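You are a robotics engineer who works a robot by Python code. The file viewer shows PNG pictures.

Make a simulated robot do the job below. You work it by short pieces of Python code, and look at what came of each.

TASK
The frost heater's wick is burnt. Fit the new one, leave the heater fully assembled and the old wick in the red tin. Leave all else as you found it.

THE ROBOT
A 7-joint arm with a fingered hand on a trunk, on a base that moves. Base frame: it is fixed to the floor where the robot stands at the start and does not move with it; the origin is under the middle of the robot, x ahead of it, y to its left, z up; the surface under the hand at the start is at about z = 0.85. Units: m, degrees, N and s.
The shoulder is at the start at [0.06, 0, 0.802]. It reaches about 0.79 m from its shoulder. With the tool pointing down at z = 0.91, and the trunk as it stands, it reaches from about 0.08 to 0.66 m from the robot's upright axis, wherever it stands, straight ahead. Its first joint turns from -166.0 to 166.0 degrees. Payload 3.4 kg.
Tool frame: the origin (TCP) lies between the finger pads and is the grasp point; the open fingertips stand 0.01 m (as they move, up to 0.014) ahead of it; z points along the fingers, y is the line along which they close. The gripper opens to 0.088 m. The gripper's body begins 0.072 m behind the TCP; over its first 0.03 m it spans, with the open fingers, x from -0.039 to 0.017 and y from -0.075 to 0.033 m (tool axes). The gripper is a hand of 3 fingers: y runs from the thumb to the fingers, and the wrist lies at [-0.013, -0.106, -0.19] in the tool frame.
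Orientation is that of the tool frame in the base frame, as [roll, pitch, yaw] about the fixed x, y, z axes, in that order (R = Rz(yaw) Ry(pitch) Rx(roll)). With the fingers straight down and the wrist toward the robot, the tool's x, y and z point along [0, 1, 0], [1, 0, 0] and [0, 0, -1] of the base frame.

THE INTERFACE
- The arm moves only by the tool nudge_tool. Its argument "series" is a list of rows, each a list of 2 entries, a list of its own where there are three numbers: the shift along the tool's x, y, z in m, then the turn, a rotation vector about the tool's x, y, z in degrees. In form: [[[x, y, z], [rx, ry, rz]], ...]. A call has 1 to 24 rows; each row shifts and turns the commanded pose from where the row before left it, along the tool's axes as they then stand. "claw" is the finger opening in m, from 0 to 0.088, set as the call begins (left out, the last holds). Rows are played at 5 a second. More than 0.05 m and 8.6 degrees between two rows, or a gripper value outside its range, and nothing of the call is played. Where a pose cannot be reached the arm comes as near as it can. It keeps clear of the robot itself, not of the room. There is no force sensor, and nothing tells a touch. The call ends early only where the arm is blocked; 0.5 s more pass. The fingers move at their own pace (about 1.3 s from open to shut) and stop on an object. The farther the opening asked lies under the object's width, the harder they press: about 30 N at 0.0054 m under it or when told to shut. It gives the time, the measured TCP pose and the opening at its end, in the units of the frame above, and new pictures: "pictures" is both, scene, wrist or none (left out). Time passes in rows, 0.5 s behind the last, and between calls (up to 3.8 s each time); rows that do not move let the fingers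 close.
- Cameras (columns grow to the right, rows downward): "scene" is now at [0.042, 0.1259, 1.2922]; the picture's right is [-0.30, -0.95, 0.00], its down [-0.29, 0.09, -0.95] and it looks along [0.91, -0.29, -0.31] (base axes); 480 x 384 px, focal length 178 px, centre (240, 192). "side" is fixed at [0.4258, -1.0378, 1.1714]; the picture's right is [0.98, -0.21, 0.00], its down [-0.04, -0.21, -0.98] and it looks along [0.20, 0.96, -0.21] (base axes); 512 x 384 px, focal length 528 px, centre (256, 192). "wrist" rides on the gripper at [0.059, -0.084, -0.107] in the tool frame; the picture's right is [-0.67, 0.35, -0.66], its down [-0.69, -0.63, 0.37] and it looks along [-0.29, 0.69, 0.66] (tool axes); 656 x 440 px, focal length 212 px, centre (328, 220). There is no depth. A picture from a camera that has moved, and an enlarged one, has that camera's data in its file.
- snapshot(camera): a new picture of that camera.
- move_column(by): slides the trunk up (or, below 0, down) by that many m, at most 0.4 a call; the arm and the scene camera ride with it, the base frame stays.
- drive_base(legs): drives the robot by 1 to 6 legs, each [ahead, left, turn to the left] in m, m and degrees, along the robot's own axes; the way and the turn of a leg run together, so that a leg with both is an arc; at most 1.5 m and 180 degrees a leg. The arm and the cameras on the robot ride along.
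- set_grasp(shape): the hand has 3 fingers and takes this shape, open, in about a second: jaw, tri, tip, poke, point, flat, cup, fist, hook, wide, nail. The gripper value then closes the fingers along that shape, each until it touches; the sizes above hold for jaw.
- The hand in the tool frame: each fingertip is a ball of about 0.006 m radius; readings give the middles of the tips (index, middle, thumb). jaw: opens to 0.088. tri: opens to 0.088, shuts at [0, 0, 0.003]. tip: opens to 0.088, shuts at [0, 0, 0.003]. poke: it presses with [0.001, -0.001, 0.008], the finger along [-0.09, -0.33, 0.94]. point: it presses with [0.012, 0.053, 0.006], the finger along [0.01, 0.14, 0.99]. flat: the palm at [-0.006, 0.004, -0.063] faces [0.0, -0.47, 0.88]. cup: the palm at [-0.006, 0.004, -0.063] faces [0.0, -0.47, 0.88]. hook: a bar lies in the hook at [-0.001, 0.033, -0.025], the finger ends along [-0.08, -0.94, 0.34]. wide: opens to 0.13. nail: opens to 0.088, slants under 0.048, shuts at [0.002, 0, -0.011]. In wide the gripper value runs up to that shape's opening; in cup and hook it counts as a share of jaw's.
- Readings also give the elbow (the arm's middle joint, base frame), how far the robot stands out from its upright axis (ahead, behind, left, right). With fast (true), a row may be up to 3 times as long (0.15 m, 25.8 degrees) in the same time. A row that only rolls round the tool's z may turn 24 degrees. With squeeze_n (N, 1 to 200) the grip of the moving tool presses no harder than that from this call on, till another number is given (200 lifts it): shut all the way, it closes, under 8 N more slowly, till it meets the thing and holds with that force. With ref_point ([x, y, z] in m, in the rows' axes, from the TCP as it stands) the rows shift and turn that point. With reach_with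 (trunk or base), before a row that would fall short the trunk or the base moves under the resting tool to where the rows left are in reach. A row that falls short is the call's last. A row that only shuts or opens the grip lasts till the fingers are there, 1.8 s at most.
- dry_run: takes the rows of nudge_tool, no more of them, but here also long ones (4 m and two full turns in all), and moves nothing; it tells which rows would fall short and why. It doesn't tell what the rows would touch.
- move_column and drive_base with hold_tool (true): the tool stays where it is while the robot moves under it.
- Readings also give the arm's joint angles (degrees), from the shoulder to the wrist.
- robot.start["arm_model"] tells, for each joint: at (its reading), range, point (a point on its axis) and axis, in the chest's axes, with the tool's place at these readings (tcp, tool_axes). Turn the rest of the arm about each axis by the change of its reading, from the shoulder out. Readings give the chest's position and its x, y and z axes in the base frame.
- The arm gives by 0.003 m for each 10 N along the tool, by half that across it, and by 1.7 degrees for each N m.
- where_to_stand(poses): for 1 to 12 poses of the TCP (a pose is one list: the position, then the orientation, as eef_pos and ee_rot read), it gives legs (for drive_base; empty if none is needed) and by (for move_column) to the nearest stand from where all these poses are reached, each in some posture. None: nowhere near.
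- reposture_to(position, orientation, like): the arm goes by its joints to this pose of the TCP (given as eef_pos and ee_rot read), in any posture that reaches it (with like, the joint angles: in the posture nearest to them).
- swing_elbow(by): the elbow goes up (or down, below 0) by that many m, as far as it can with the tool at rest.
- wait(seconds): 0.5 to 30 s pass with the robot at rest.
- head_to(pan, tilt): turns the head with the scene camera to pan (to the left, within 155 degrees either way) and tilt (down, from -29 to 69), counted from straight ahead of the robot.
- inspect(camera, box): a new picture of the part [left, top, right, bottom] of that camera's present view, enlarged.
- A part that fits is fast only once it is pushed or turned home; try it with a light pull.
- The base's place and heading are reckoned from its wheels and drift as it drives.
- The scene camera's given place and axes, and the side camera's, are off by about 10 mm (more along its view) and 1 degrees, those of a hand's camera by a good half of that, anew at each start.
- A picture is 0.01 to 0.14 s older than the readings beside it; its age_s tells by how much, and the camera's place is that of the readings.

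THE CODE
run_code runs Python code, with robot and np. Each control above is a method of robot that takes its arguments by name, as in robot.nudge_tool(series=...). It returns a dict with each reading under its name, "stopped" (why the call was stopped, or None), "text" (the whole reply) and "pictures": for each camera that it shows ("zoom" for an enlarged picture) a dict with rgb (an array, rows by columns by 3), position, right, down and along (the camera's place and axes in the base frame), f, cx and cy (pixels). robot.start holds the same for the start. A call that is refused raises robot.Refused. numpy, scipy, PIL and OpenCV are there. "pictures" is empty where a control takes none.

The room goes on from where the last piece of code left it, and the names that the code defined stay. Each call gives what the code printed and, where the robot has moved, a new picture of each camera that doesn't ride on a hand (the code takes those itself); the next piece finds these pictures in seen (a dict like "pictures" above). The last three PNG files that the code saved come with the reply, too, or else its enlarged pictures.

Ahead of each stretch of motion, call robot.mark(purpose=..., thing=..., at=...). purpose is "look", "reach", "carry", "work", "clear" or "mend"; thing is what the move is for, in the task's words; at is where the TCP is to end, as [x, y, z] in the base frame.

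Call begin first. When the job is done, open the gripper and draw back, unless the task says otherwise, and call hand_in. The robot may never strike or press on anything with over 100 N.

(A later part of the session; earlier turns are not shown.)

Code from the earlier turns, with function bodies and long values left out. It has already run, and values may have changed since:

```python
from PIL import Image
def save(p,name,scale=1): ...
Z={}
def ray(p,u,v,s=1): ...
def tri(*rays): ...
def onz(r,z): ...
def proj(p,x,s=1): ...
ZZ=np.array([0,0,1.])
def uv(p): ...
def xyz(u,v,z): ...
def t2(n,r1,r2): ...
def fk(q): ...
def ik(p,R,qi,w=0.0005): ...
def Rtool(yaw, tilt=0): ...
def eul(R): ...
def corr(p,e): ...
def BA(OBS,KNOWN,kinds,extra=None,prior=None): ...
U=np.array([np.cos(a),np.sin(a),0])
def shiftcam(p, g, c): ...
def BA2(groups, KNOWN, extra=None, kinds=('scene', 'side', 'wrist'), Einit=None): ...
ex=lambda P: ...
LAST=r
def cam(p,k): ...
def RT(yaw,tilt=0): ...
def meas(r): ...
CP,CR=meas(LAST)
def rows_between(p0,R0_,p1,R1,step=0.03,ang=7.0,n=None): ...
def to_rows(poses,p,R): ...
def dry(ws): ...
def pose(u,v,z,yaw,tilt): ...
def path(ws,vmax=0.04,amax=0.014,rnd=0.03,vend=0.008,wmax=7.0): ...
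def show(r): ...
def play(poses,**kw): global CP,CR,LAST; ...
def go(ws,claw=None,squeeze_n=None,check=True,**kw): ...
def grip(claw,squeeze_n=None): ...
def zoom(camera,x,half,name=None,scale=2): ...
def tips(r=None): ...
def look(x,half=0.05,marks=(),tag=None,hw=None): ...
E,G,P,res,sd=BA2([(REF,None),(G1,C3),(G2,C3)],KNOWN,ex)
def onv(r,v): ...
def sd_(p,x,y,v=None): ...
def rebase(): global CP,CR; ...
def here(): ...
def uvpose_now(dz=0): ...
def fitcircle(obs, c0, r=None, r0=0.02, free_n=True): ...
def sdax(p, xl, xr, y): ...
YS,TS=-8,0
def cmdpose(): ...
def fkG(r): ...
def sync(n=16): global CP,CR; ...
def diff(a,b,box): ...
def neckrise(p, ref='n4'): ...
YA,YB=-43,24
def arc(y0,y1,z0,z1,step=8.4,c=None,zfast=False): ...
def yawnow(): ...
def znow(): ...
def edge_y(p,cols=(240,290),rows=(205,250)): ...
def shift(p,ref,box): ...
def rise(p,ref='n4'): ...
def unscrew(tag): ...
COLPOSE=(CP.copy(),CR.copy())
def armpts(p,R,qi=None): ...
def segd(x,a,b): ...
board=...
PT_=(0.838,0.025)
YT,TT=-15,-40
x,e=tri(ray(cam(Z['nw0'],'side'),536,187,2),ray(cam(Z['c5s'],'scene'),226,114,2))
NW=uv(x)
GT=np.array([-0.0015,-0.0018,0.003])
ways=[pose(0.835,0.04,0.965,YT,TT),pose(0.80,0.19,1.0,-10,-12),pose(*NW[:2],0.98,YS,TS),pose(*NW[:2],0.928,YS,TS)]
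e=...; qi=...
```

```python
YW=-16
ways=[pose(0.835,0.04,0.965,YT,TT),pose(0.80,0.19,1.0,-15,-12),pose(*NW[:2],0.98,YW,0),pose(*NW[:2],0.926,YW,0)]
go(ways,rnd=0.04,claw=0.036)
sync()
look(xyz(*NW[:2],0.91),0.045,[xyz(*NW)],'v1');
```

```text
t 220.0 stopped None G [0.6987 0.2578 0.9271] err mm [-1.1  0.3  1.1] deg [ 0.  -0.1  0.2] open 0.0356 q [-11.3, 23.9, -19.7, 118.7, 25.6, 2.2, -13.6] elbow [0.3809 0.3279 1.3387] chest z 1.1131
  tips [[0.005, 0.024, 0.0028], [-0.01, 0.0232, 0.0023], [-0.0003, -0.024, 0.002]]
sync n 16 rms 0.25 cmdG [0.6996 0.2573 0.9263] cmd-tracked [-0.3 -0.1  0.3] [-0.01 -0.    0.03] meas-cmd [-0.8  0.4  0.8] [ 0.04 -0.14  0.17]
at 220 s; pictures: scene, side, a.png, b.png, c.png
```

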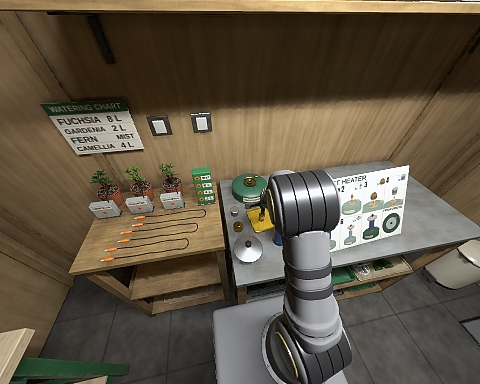

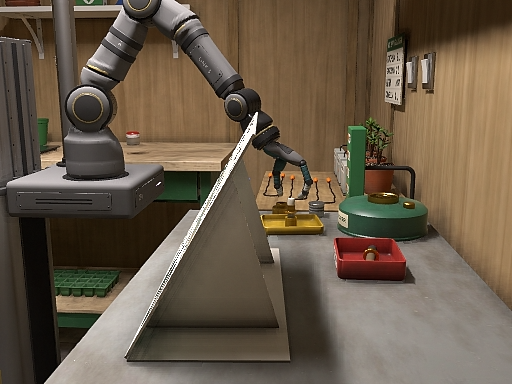

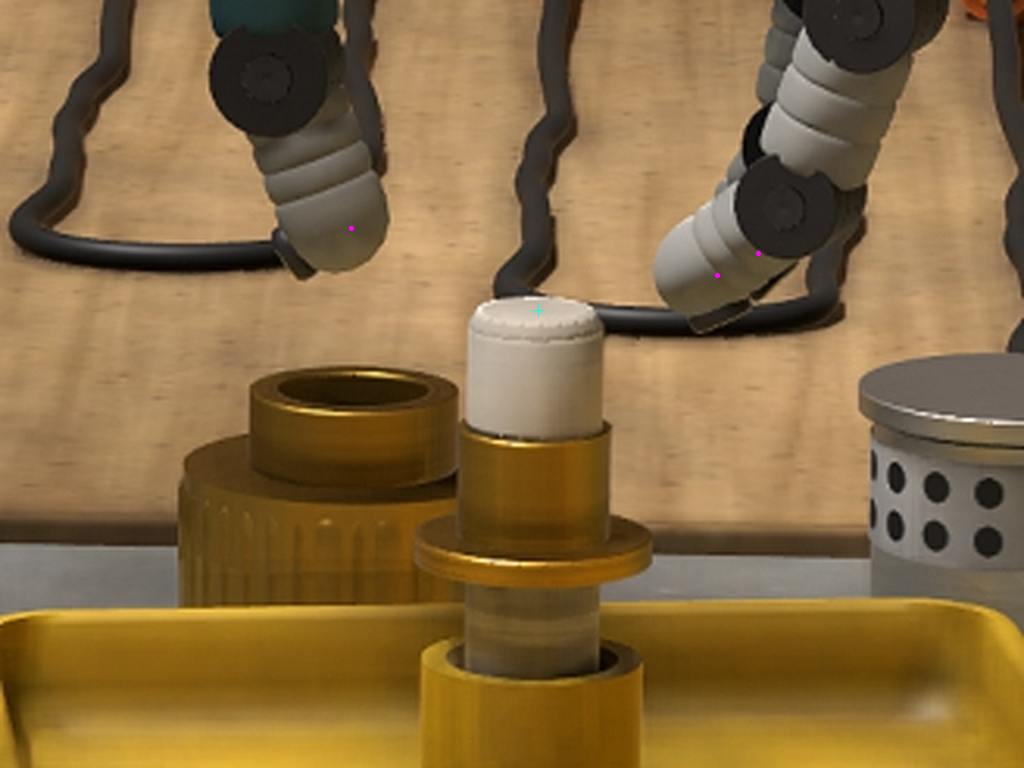

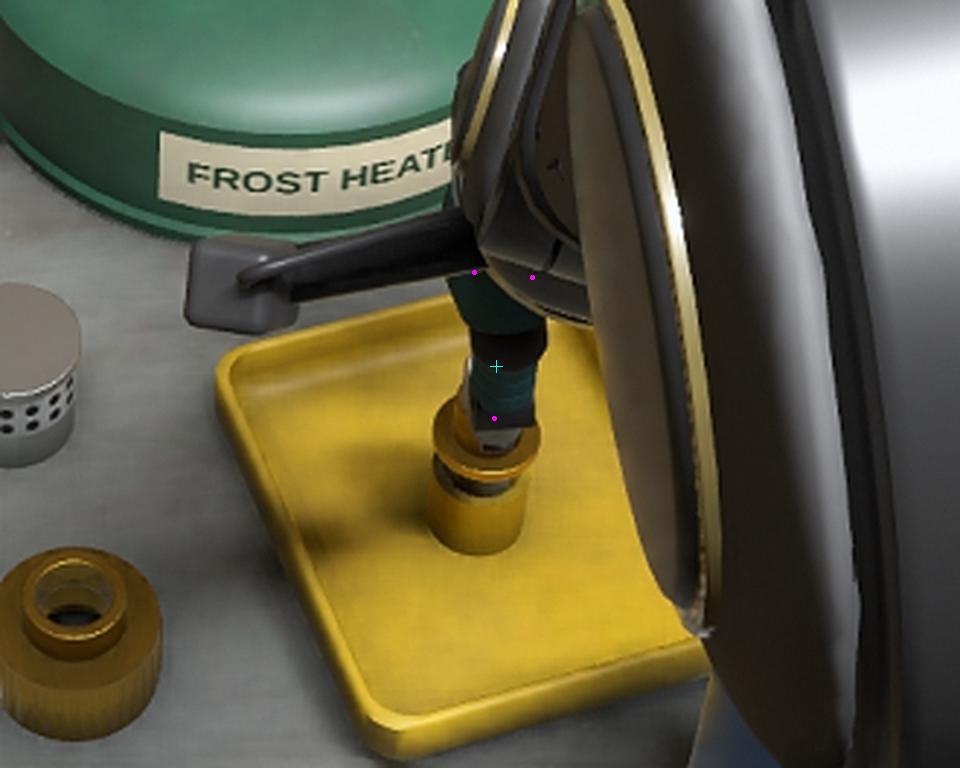

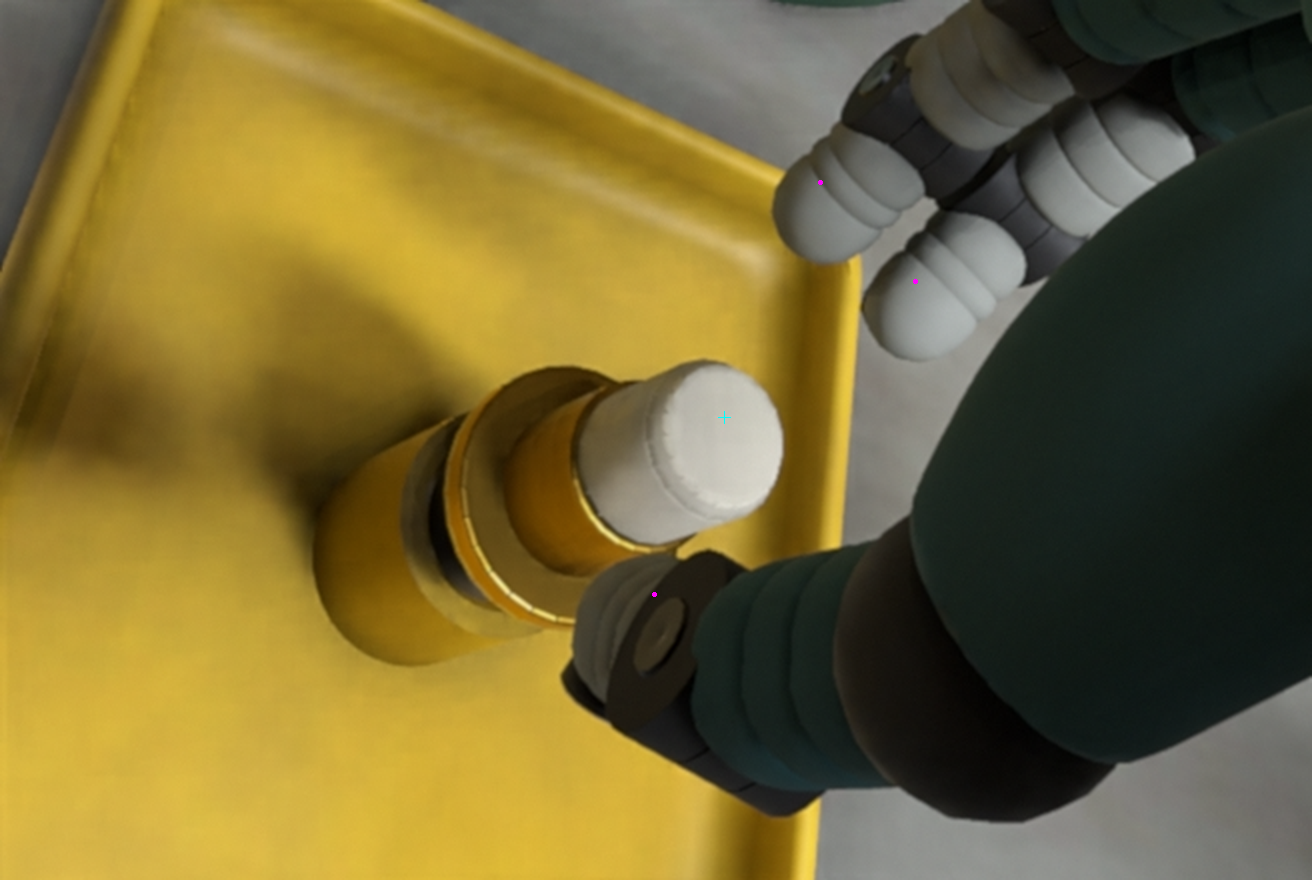

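```python
g=uv(CP+CR@GT)
go([pose(g[0]+0.0002,g[1],0.9008,YW,0)],vmax=0.01,amax=0.004,vend=0.004)
grip(0.0,10)
Z['v2']=zoom('side',xyz(*NW[:2],0.905),0.045,'b.png')
print('grip',LAST['opening'])
robot.mark(purpose='carry',thing="the new wick",at=[float(x) for x in pose(0.8994,0.2684,0.938,YS,0)[0]])
assert 0.006<LAST['opening']<0.02
HO=np.array([0.8994,0.2684])
go([(CP+ZZ*0.045,CR)],vmax=0.012,amax=0.004,vend=0.003)
Z['v3']=zoom('side',xyz(*NW[:2],0.925),0.055,'a.png'); Z['v3w']=zoom('wrist',xyz(*NW[:2],0.925),0.06,'c.png')
```

```text
t 221.3 stopped None G [0.6993 0.259  0.9024] err mm [-0.5  1.7  1.6] deg [-0.  -0.2  0.2] open 0.0356 q [-5.7, 27.5, -13.3, 118.3, 25.3, -2.0, -13.9] elbow [0.393  0.3241 1.3291] chest z 1.1131
  tips [[0.005, 0.024, 0.0028], [-0.01, 0.0232, 0.0023], [-0.0003, -0.024, 0.002]]
t 223.0 stopped None G [0.6991 0.2589 0.9024] err mm [-0.7  1.6  1.6] deg [ 0.  -0.1  0.2] open 0.0105 q [-5.6, 27.5, -13.2, 118.3, 25.3, -2.0, -13.9] elbow [0.393  0.3241 1.3291] chest z 1.113
  tips [[0.0052, 0.0105, 0.0026], [-0.0092, 0.0094, 0.0048], [-0.0002, -0.0134, 0.0033]]
grip 0.0105
t 224.8 stopped None G [0.6984 0.2577 0.9452] err mm [-1.4  0.3 -0.6] deg [ 0.  -0.1  0.2] open 0.0104 q [-17.1, 21.8, -25.9, 118.4, 24.6, 5.6, -11.9] elbow [0.3662 0.3358 1.3428] chest z 1.113
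  tips [[0.0053, 0.0106, 0.0036], [-0.0093, 0.0096, 0.0038], [0.0012, -0.0139, 0.0033]]
at 225 s; pictures: scene, side, b.png, a.png, c.png
```

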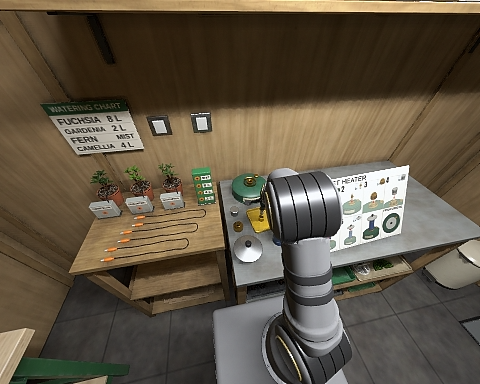

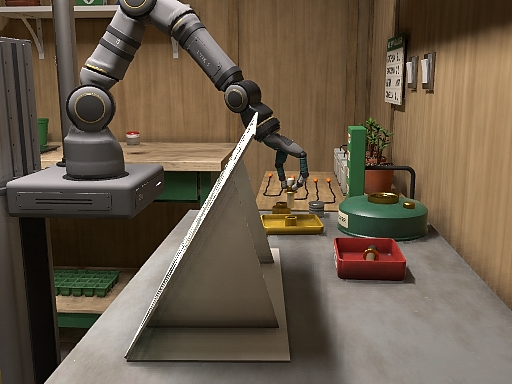

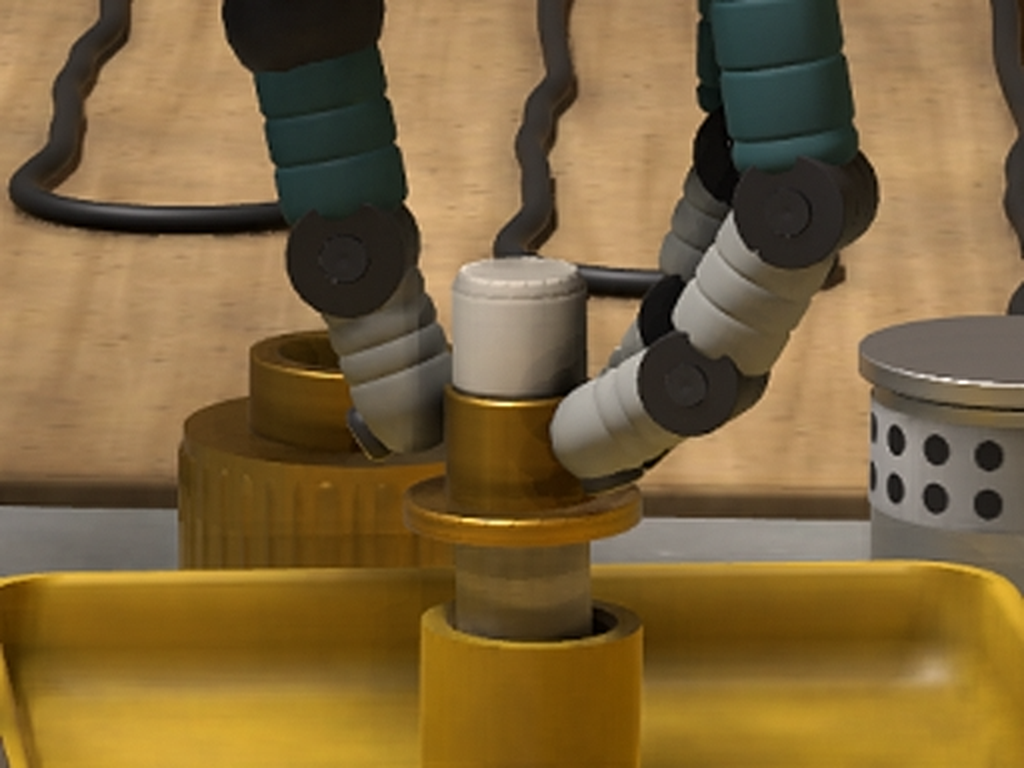

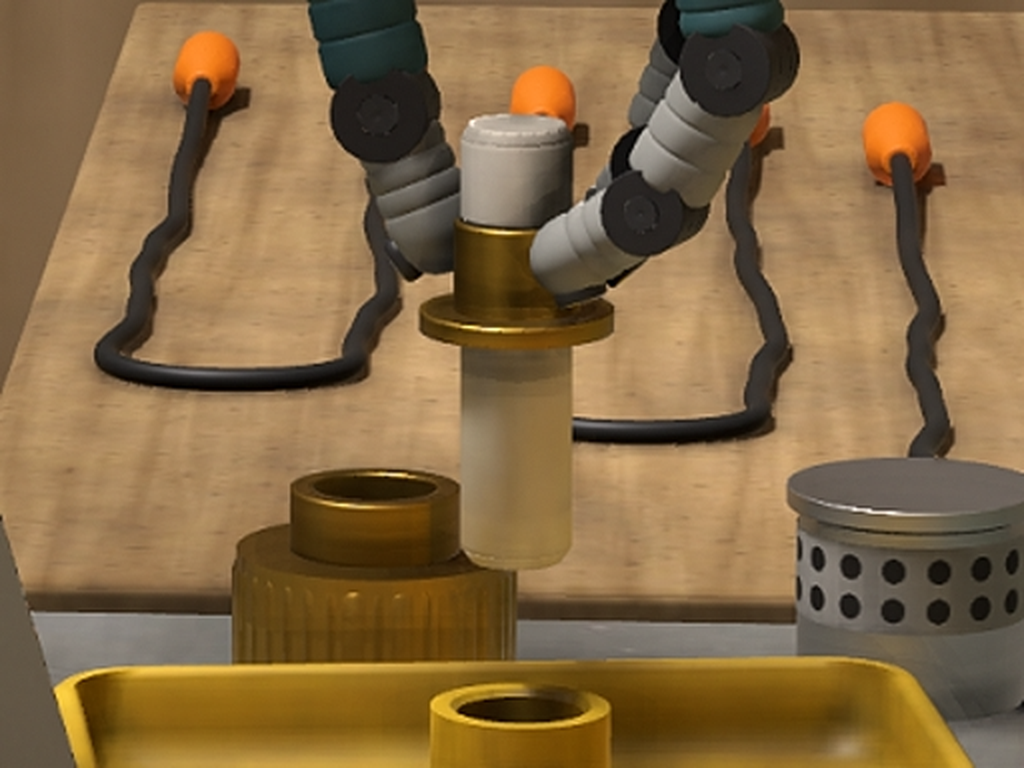

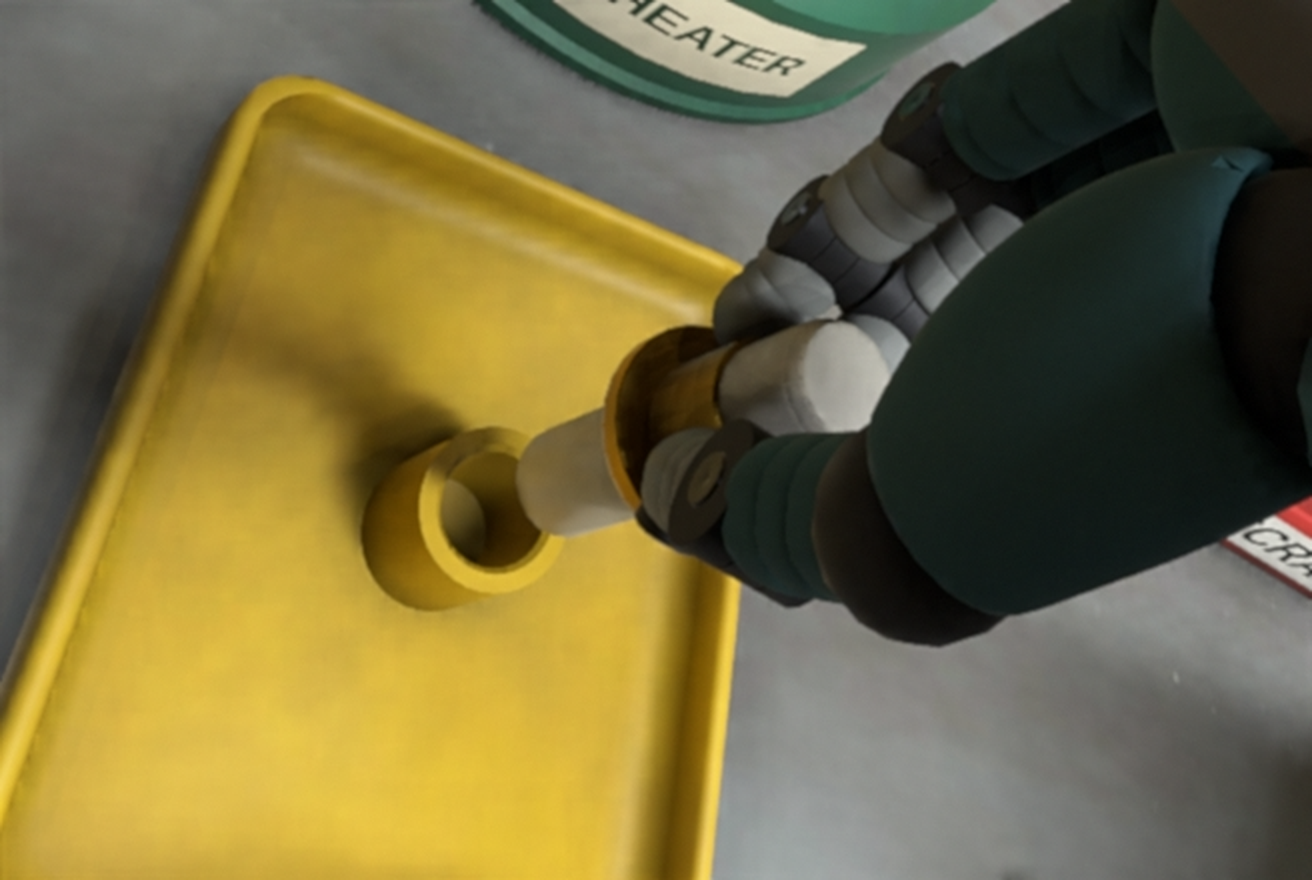

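```python
s=cam(Z['v3'],'side'); w=cam(Z['v3w'],'wrist')
top,e1=tri(ray(s,517,125,2),ray(w,848,380,2)); bot,e2=tri(ray(s,516,556,2),ray(w,555,488,2)); print(uv(top),e1,uv(bot),e2,here())
sync()
YI=5
go([(CP+ZZ*0.05,CR),pose(*HO,1.005,YI,0),pose(*HO,0.981,YI,0)],rnd=0.025,vmax=0.03)
sync()
Z['v4']=zoom('side',xyz(*HO,0.96),0.05,'a.png'); Z['v4s']=zoom('scene',xyz(*HO,0.95),0.06,'b.png'); Z['v4w']=zoom('wrist',xyz(*HO,0.95),0.05,'c.png')
```

```text
[0.6984 0.2575 0.9636] [0.0003, 0.0003] [0.6985 0.2589 0.9001] [0.0002, 0.0002] [0.6984 0.2577 0.9452]
sync n 16 rms 0.16 cmdG [0.6996 0.2572 0.9465] cmd-tracked [-0.2 -0.1  0.7] [-0.03 -0.04  0.01] meas-cmd [-1.2  0.4 -1.3] [ 0.06 -0.1   0.19]
t 227.8 stopped None G [0.8985 0.2682 0.9817] err mm [-0.9 -0.2  0.7] deg [ 0.1 -0.1 -0. ] open 0.0107 q [0.0, 61.7, -18.0, 41.7, 31.3, 43.4, -24.9] elbow [0.4876 0.3073 1.2058] chest z 1.1111
  tips [[0.0053, 0.0106, 0.0036], [-0.0082, 0.0089, 0.0032], [0.0012, -0.0139, 0.0033]]
sync n 16 rms 0.18 cmdG [0.8991 0.2679 0.9811] cmd-tracked [-0.3 -0.5  0.1] [ 0.07  0.1  -0.03] meas-cmd [-0.6  0.3  0.6] [ 0.   -0.22  0.03]
at 228 s; pictures: scene, side, a.png, b.png, c.png
```

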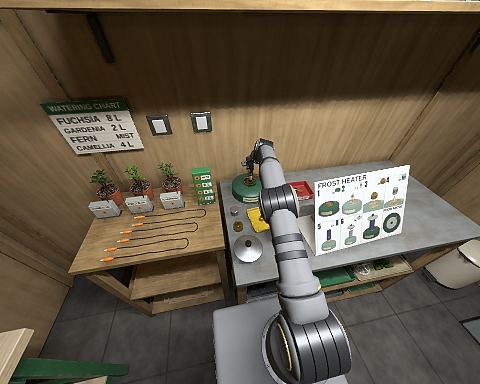

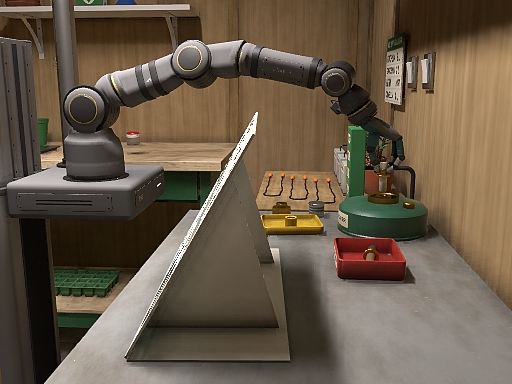

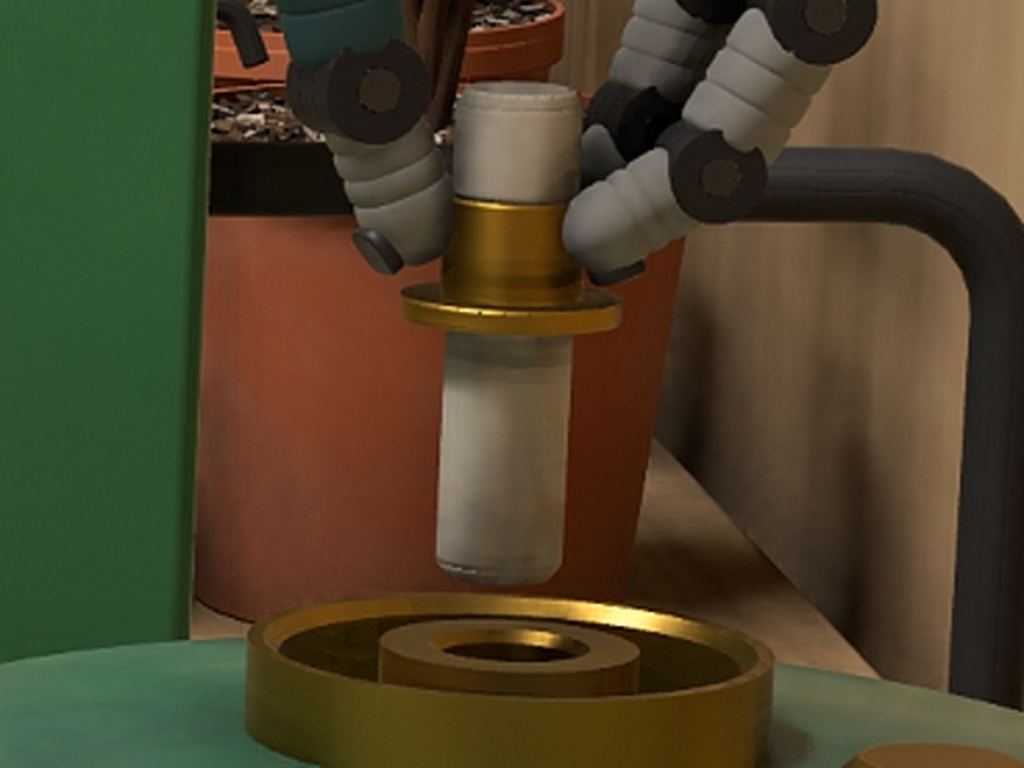

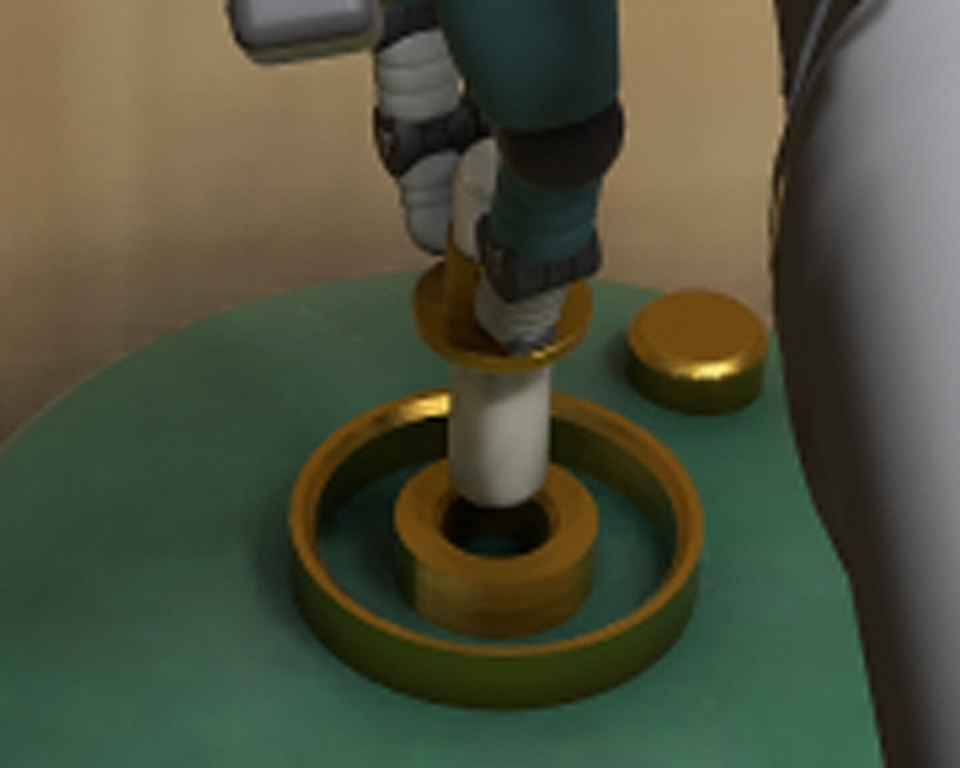

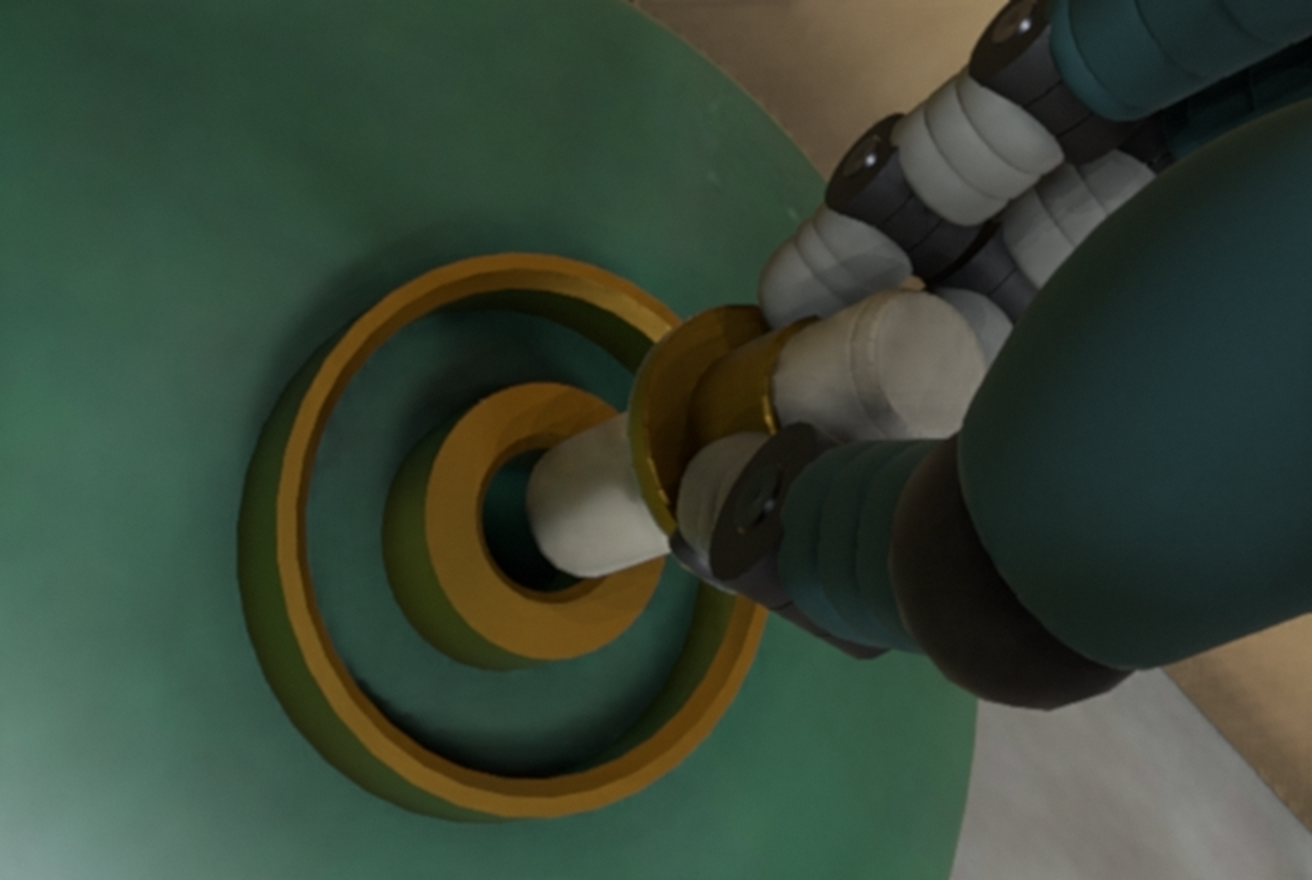

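```python
p=Z['v4']; print(sdax(p,436,562,572),sdax(p,401,621,318),sdax(p,455,583,92),sdax(p,379,640,644))
dz=sdax(p,401,621,318)[0][2]-0.927; print(dz)
g=uv(CP+CR@GT)
go([pose(g[0]+0.0015,g[1]-0.0001,g[2]-0.006,YI,0),pose(g[0]+0.0014,g[1]+0.0002,g[2]-dz,YI,0)],vmax=0.006,amax=0.002,vend=0.003,rnd=0.002)
Z['v5']=zoom('side',xyz(*HO,0.945),0.045,'a.png'); Z['v5w']=zoom('wrist',xyz(*HO,0.94),0.05,'c.png')
```

```text
(array([0.8975, 0.2687, 0.9367]), 0.008) (array([0.8975, 0.2687, 0.9703]), 0.0138) (array([0.8971, 0.2687, 0.9998]), 0.008) (array([0.8992, 0.2687, 0.9272]), 0.0165)
0.0432818644601205
t 230.0 stopped None G [0.9005 0.2679 0.9375] err mm [-0.  -0.2 -0.3] deg [ 0.1 -0.1 -0. ] open 0.0106 q [0.8, 65.9, -16.2, 42.0, 31.9, 38.9, -26.6] elbow [0.4948 0.3022 1.1886] chest z 1.1112
  tips [[0.0053, 0.0106, 0.0036], [-0.0082, 0.0089, 0.0032], [0.0012, -0.0139, 0.0033]]
at 230 s; pictures: scene, side, a.png, c.png
```

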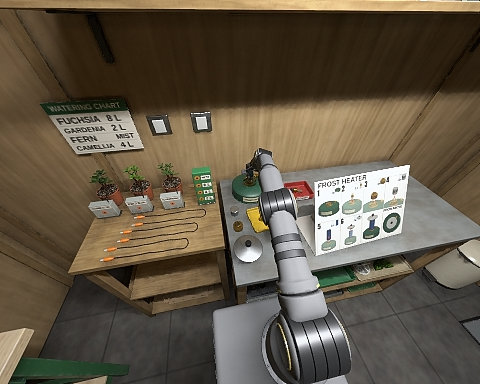

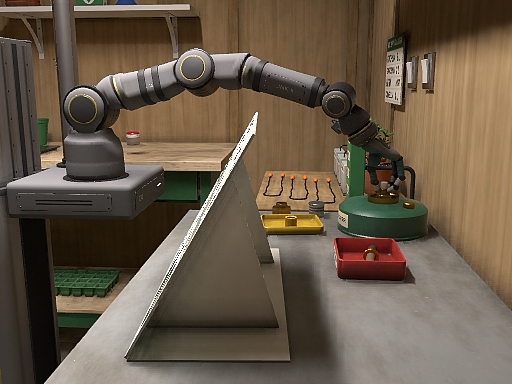

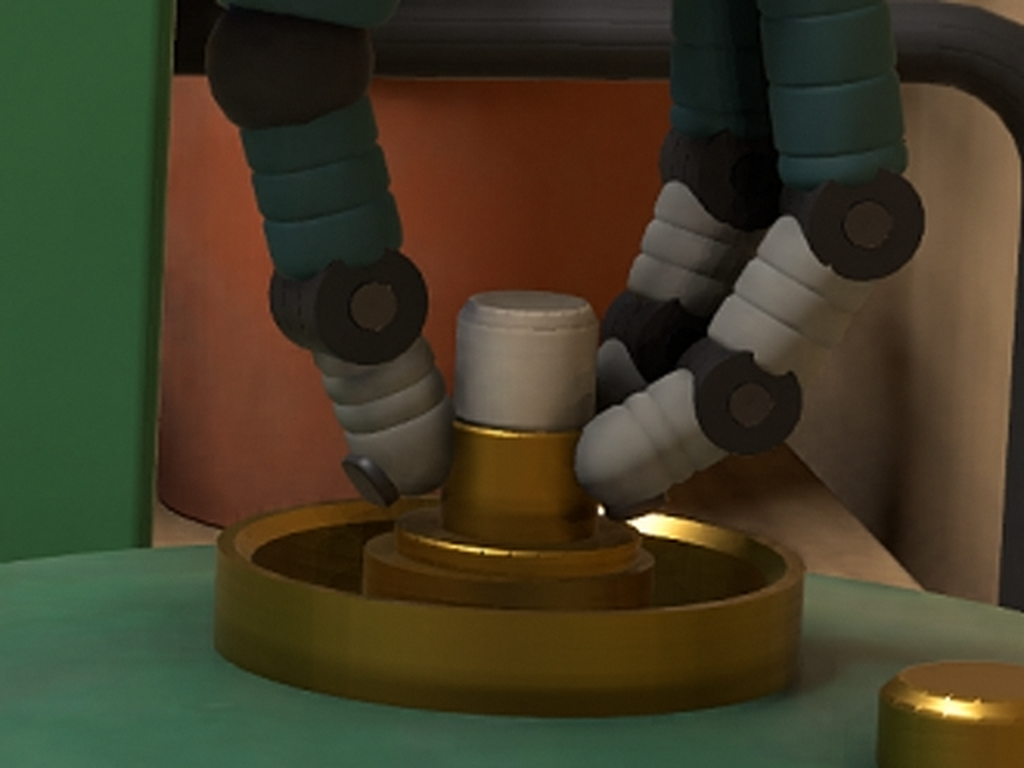

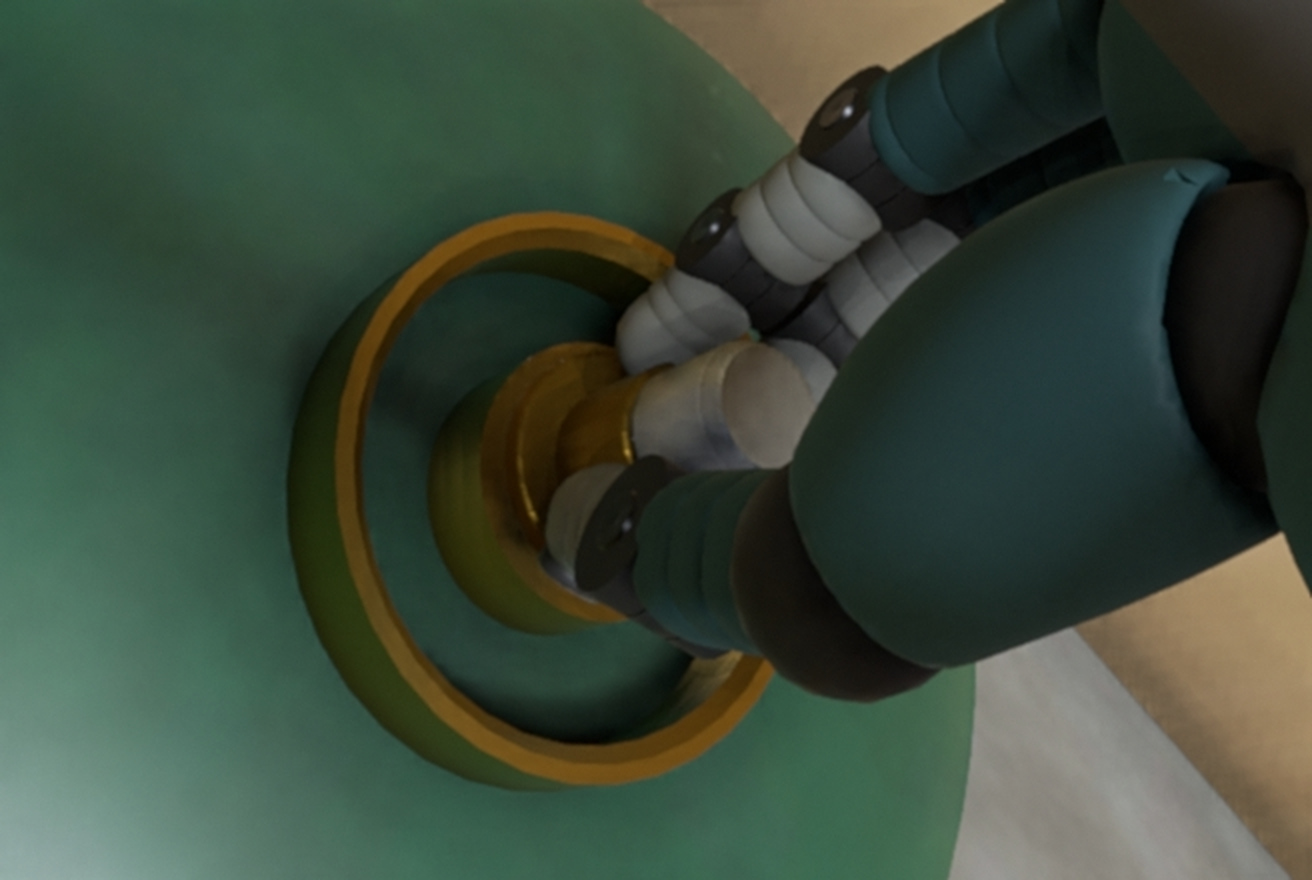

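```python
x,e=tri(ray(cam(Z['v1']['side'],'side'),354,389,2),ray(cam(Z['v1']['scene'],'scene'),74,598,2)); print(uv(x),e, uv(COLPOSE[0]+COLPOSE[1]@GT)); NC=uv(x)
play([(CP-U*0.0009,CR)])
robot.mark(purpose='clear',thing="the new wick",at=[float(x) for x in CP+ZZ*0.05])
grip(0.04)
Z['v6']=zoom('side',xyz(*HO,0.945),0.045,'d.png')
GT=np.array([-0.0015,-0.0012,0.003])
ZCG=0.868
robot.mark(purpose='reach',thing="the frost heater's knurled collar",at=[float(x) for x in pose(*NC[:2],ZCG,YS,0)[0]])
sync()
go([(CP+ZZ*0.055,CR),pose(*NC[:2],0.96,YS,0),pose(*NC[:2],0.895,YS,0)],claw=0.062,rnd=0.03)
sync()
look(xyz(*NC[:2],0.88),0.05,[xyz(*NC)],'o1');
Image.open('d.png').save('b.png')
```

```text
[0.6751 0.3712 0.8841] [0.0001, 0.0001] [0.6764 0.3721 0.8671]
t 230.5 stopped None G [0.8997 0.2668 0.9388] err mm [ 0.2 -1.3  1. ] deg [ 0.1 -0.1 -0. ] open 0.0106 q [0.8, 65.4, -16.1, 42.8, 32.0, 38.6, -26.9] elbow [0.4958 0.3004 1.19  ] chest z 1.1111
  tips [[0.0053, 0.0106, 0.0036], [-0.0082, 0.0089, 0.0032], [0.0012, -0.0139, 0.0033]]
t 232.1 stopped None G [0.8998 0.2674 0.9364] err mm [ 0.2 -0.8 -1.4] deg [ 0.1 -0.1 -0. ] open 0.0391 q [0.7, 65.5, -16.1, 42.8, 32.0, 38.5, -26.9] elbow [0.4958 0.3004 1.19  ] chest z 1.1111
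  tips [[0.0055, 0.026, 0.0027], [-0.0091, 0.0262, 0.0029], [-0.0003, -0.0276, 0.0027]]
sync n 16 rms 0.21 cmdG [0.9006 0.2687 0.9369] cmd-tracked [ 0.4  0.5 -0.9] [-0.02 -0.09  0.04] meas-cmd [-0.2 -1.2 -0.5] [ 0.1  -0.03 -0.04]
t 235.7 stopped None G [0.6758 0.3712 0.8956] err mm [0.7 0.1 0.6] deg [-0.1  0.   0.2] open 0.0638 q [-36.3, 27.2, -28.1, 123.6, 19.5, -2.8, 2.8] elbow [0.3718 0.3863 1.3268] chest z 1.1111
  tips [[0.0053, 0.0364, 0.0042], [-0.0093, 0.0379, 0.0028], [0.0001, -0.0383, 0.0039]]
sync n 16 rms 0.22 cmdG [0.6751 0.371  0.8957] cmd-tracked [ 0.  -0.2  0.7] [ 0.11  0.02 -0.02] meas-cmd [ 0.6  0.2 -0.1] [-0.2   0.02  0.22]
at 236 s; pictures: scene, side, a.png, c.png, b.png
```

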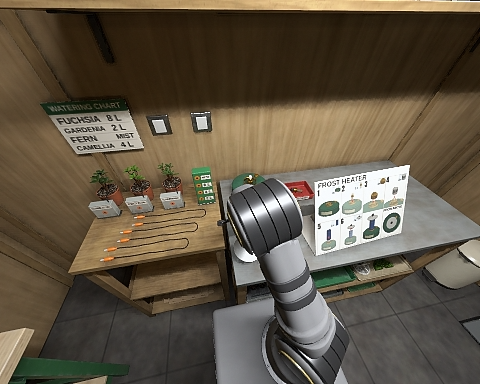

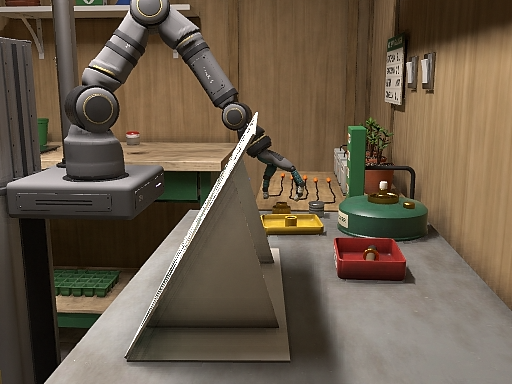

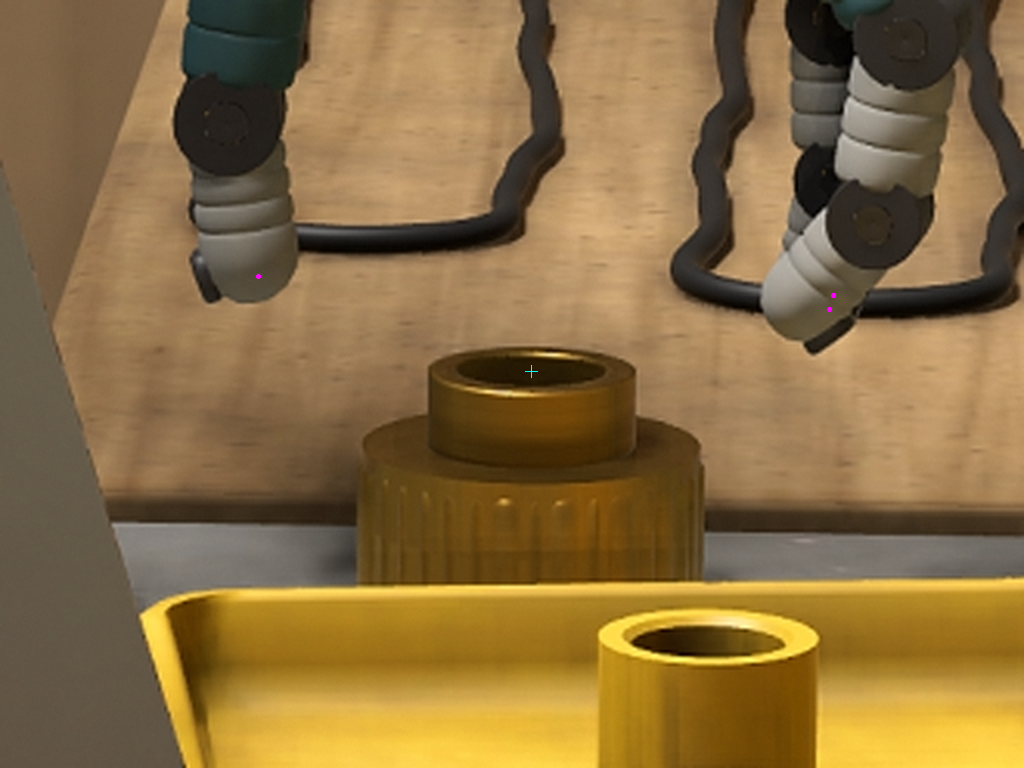

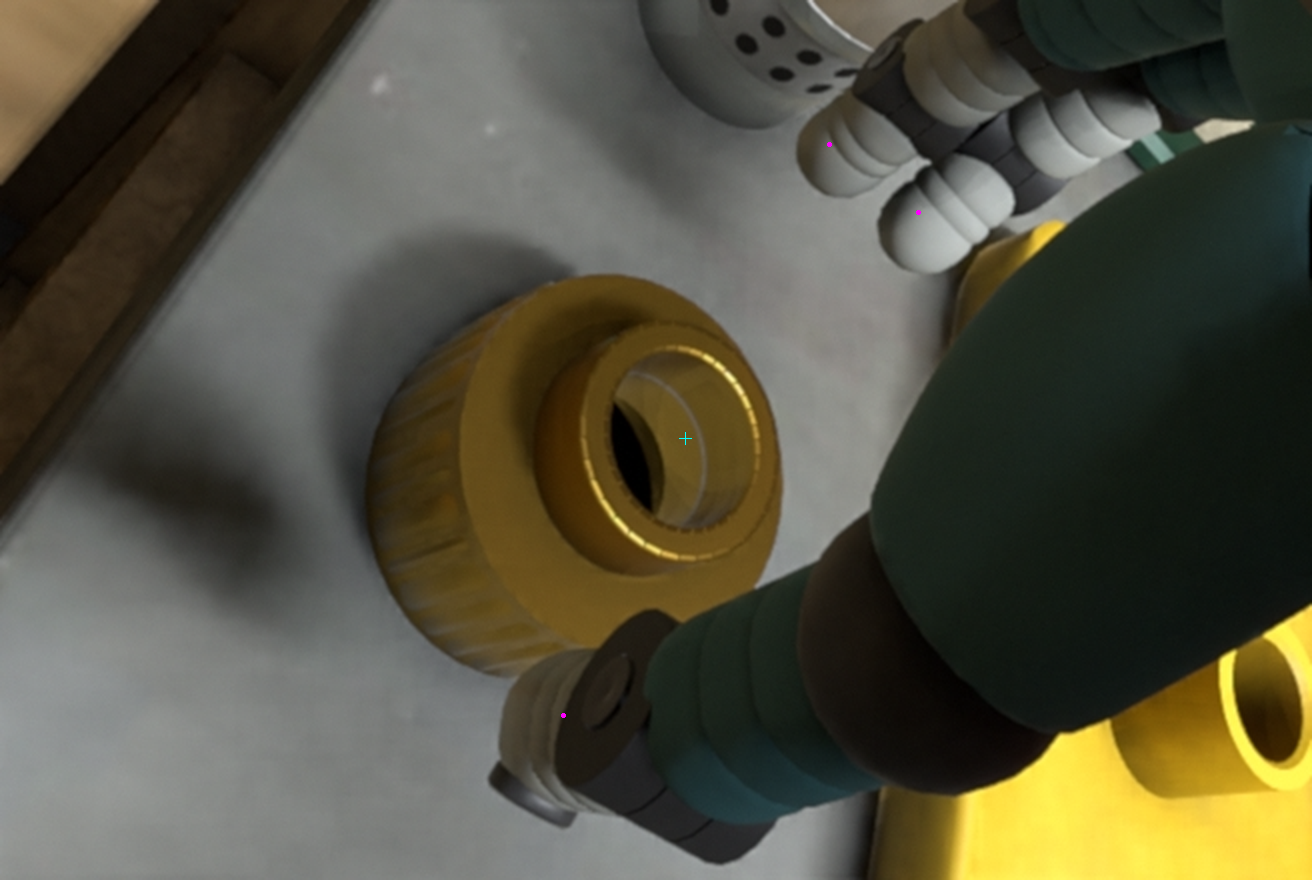

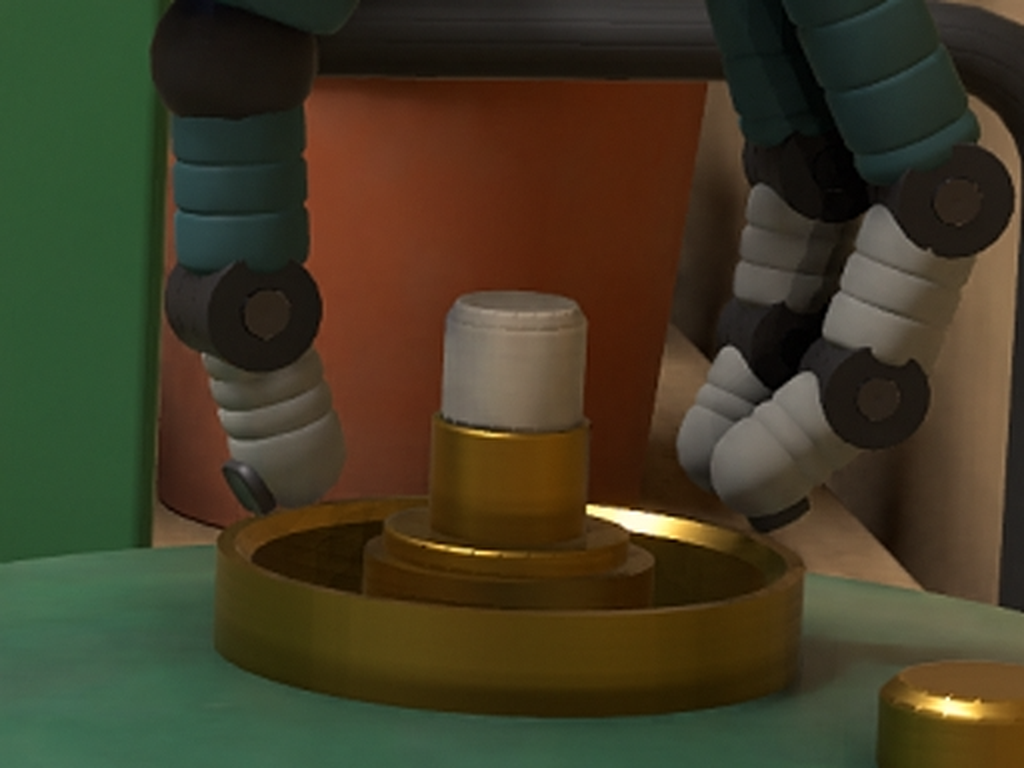

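```python
g=uv(CP+CR@GT)
go([pose(g[0],g[1],0.8665,YS,0)],vmax=0.012,amax=0.005,vend=0.004)
grip(0.0,15)
assert 0.028<LAST['opening']<0.045
robot.mark(purpose='carry',thing="the frost heater's knurled collar",at=[float(x) for x in pose(*HO,0.938,YB,0)[0]])
go([pose(g[0],g[1],0.975,YS,0),pose(*HO,1.003,8,0),pose(*HO,0.978,8,0)],rnd=0.03,vmax=0.035)
sync()
Z['o2']=zoom('side',xyz(*HO,0.96),0.05,'a.png'); Z['o2s']=zoom('scene',xyz(*HO,0.95),0.06,'b.png'); Z['o2w']=zoom('wrist',xyz(*HO,0.95),0.05,'c.png')
```

```text
t 237.1 stopped None G [0.6772 0.3708 0.866 ] err mm [ 2.1 -0.2 -0.5] deg [-0.1  0.   0.2] open 0.0638 q [-30.5, 32.0, -21.8, 122.6, 18.4, -7.5, 4.2] elbow [0.3947 0.3871 1.3158] chest z 1.1111
  tips [[0.0053, 0.0364, 0.0042], [-0.0093, 0.0379, 0.0028], [0.0001, -0.0383, 0.0039]]
t 239.0 stopped None G [0.6762 0.3706 0.8672] err mm [ 1.  -0.4  0.7] deg [-0.1  0.   0.2] open 0.0366 q [-30.5, 31.9, -21.7, 122.7, 18.4, -7.6, 4.2] elbow [0.3911 0.3867 1.3119] chest z 1.1111
  tips [[0.005, 0.0232, 0.0036], [-0.0103, 0.0226, 0.0024], [-0.0009, -0.0273, 0.0032]]
t 242.7 stopped None G [0.8989 0.2688 0.9793] err mm [-0.5  0.4  1.3] deg [-0.  -0.3 -0.2] open 0.0348 q [0.3, 62.9, -19.4, 40.4, 35.5, 44.6, -29.9] elbow [0.4878 0.3024 1.2021] chest z 1.1113
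  tips [[0.0063, 0.0215, 0.0026], [-0.0092, 0.0233, 0.0032], [0.0003, -0.027, 0.0019]]
sync n 16 rms 0.2 cmdG [0.8993 0.2684 0.978 ] cmd-tracked [-0.1  0.   0. ] [-0.1  -0.05  0.01] meas-cmd [-0.4  0.3  1.3] [ 0.05 -0.24 -0.21]
at 243 s; pictures: scene, side, a.png, b.png, c.png
```

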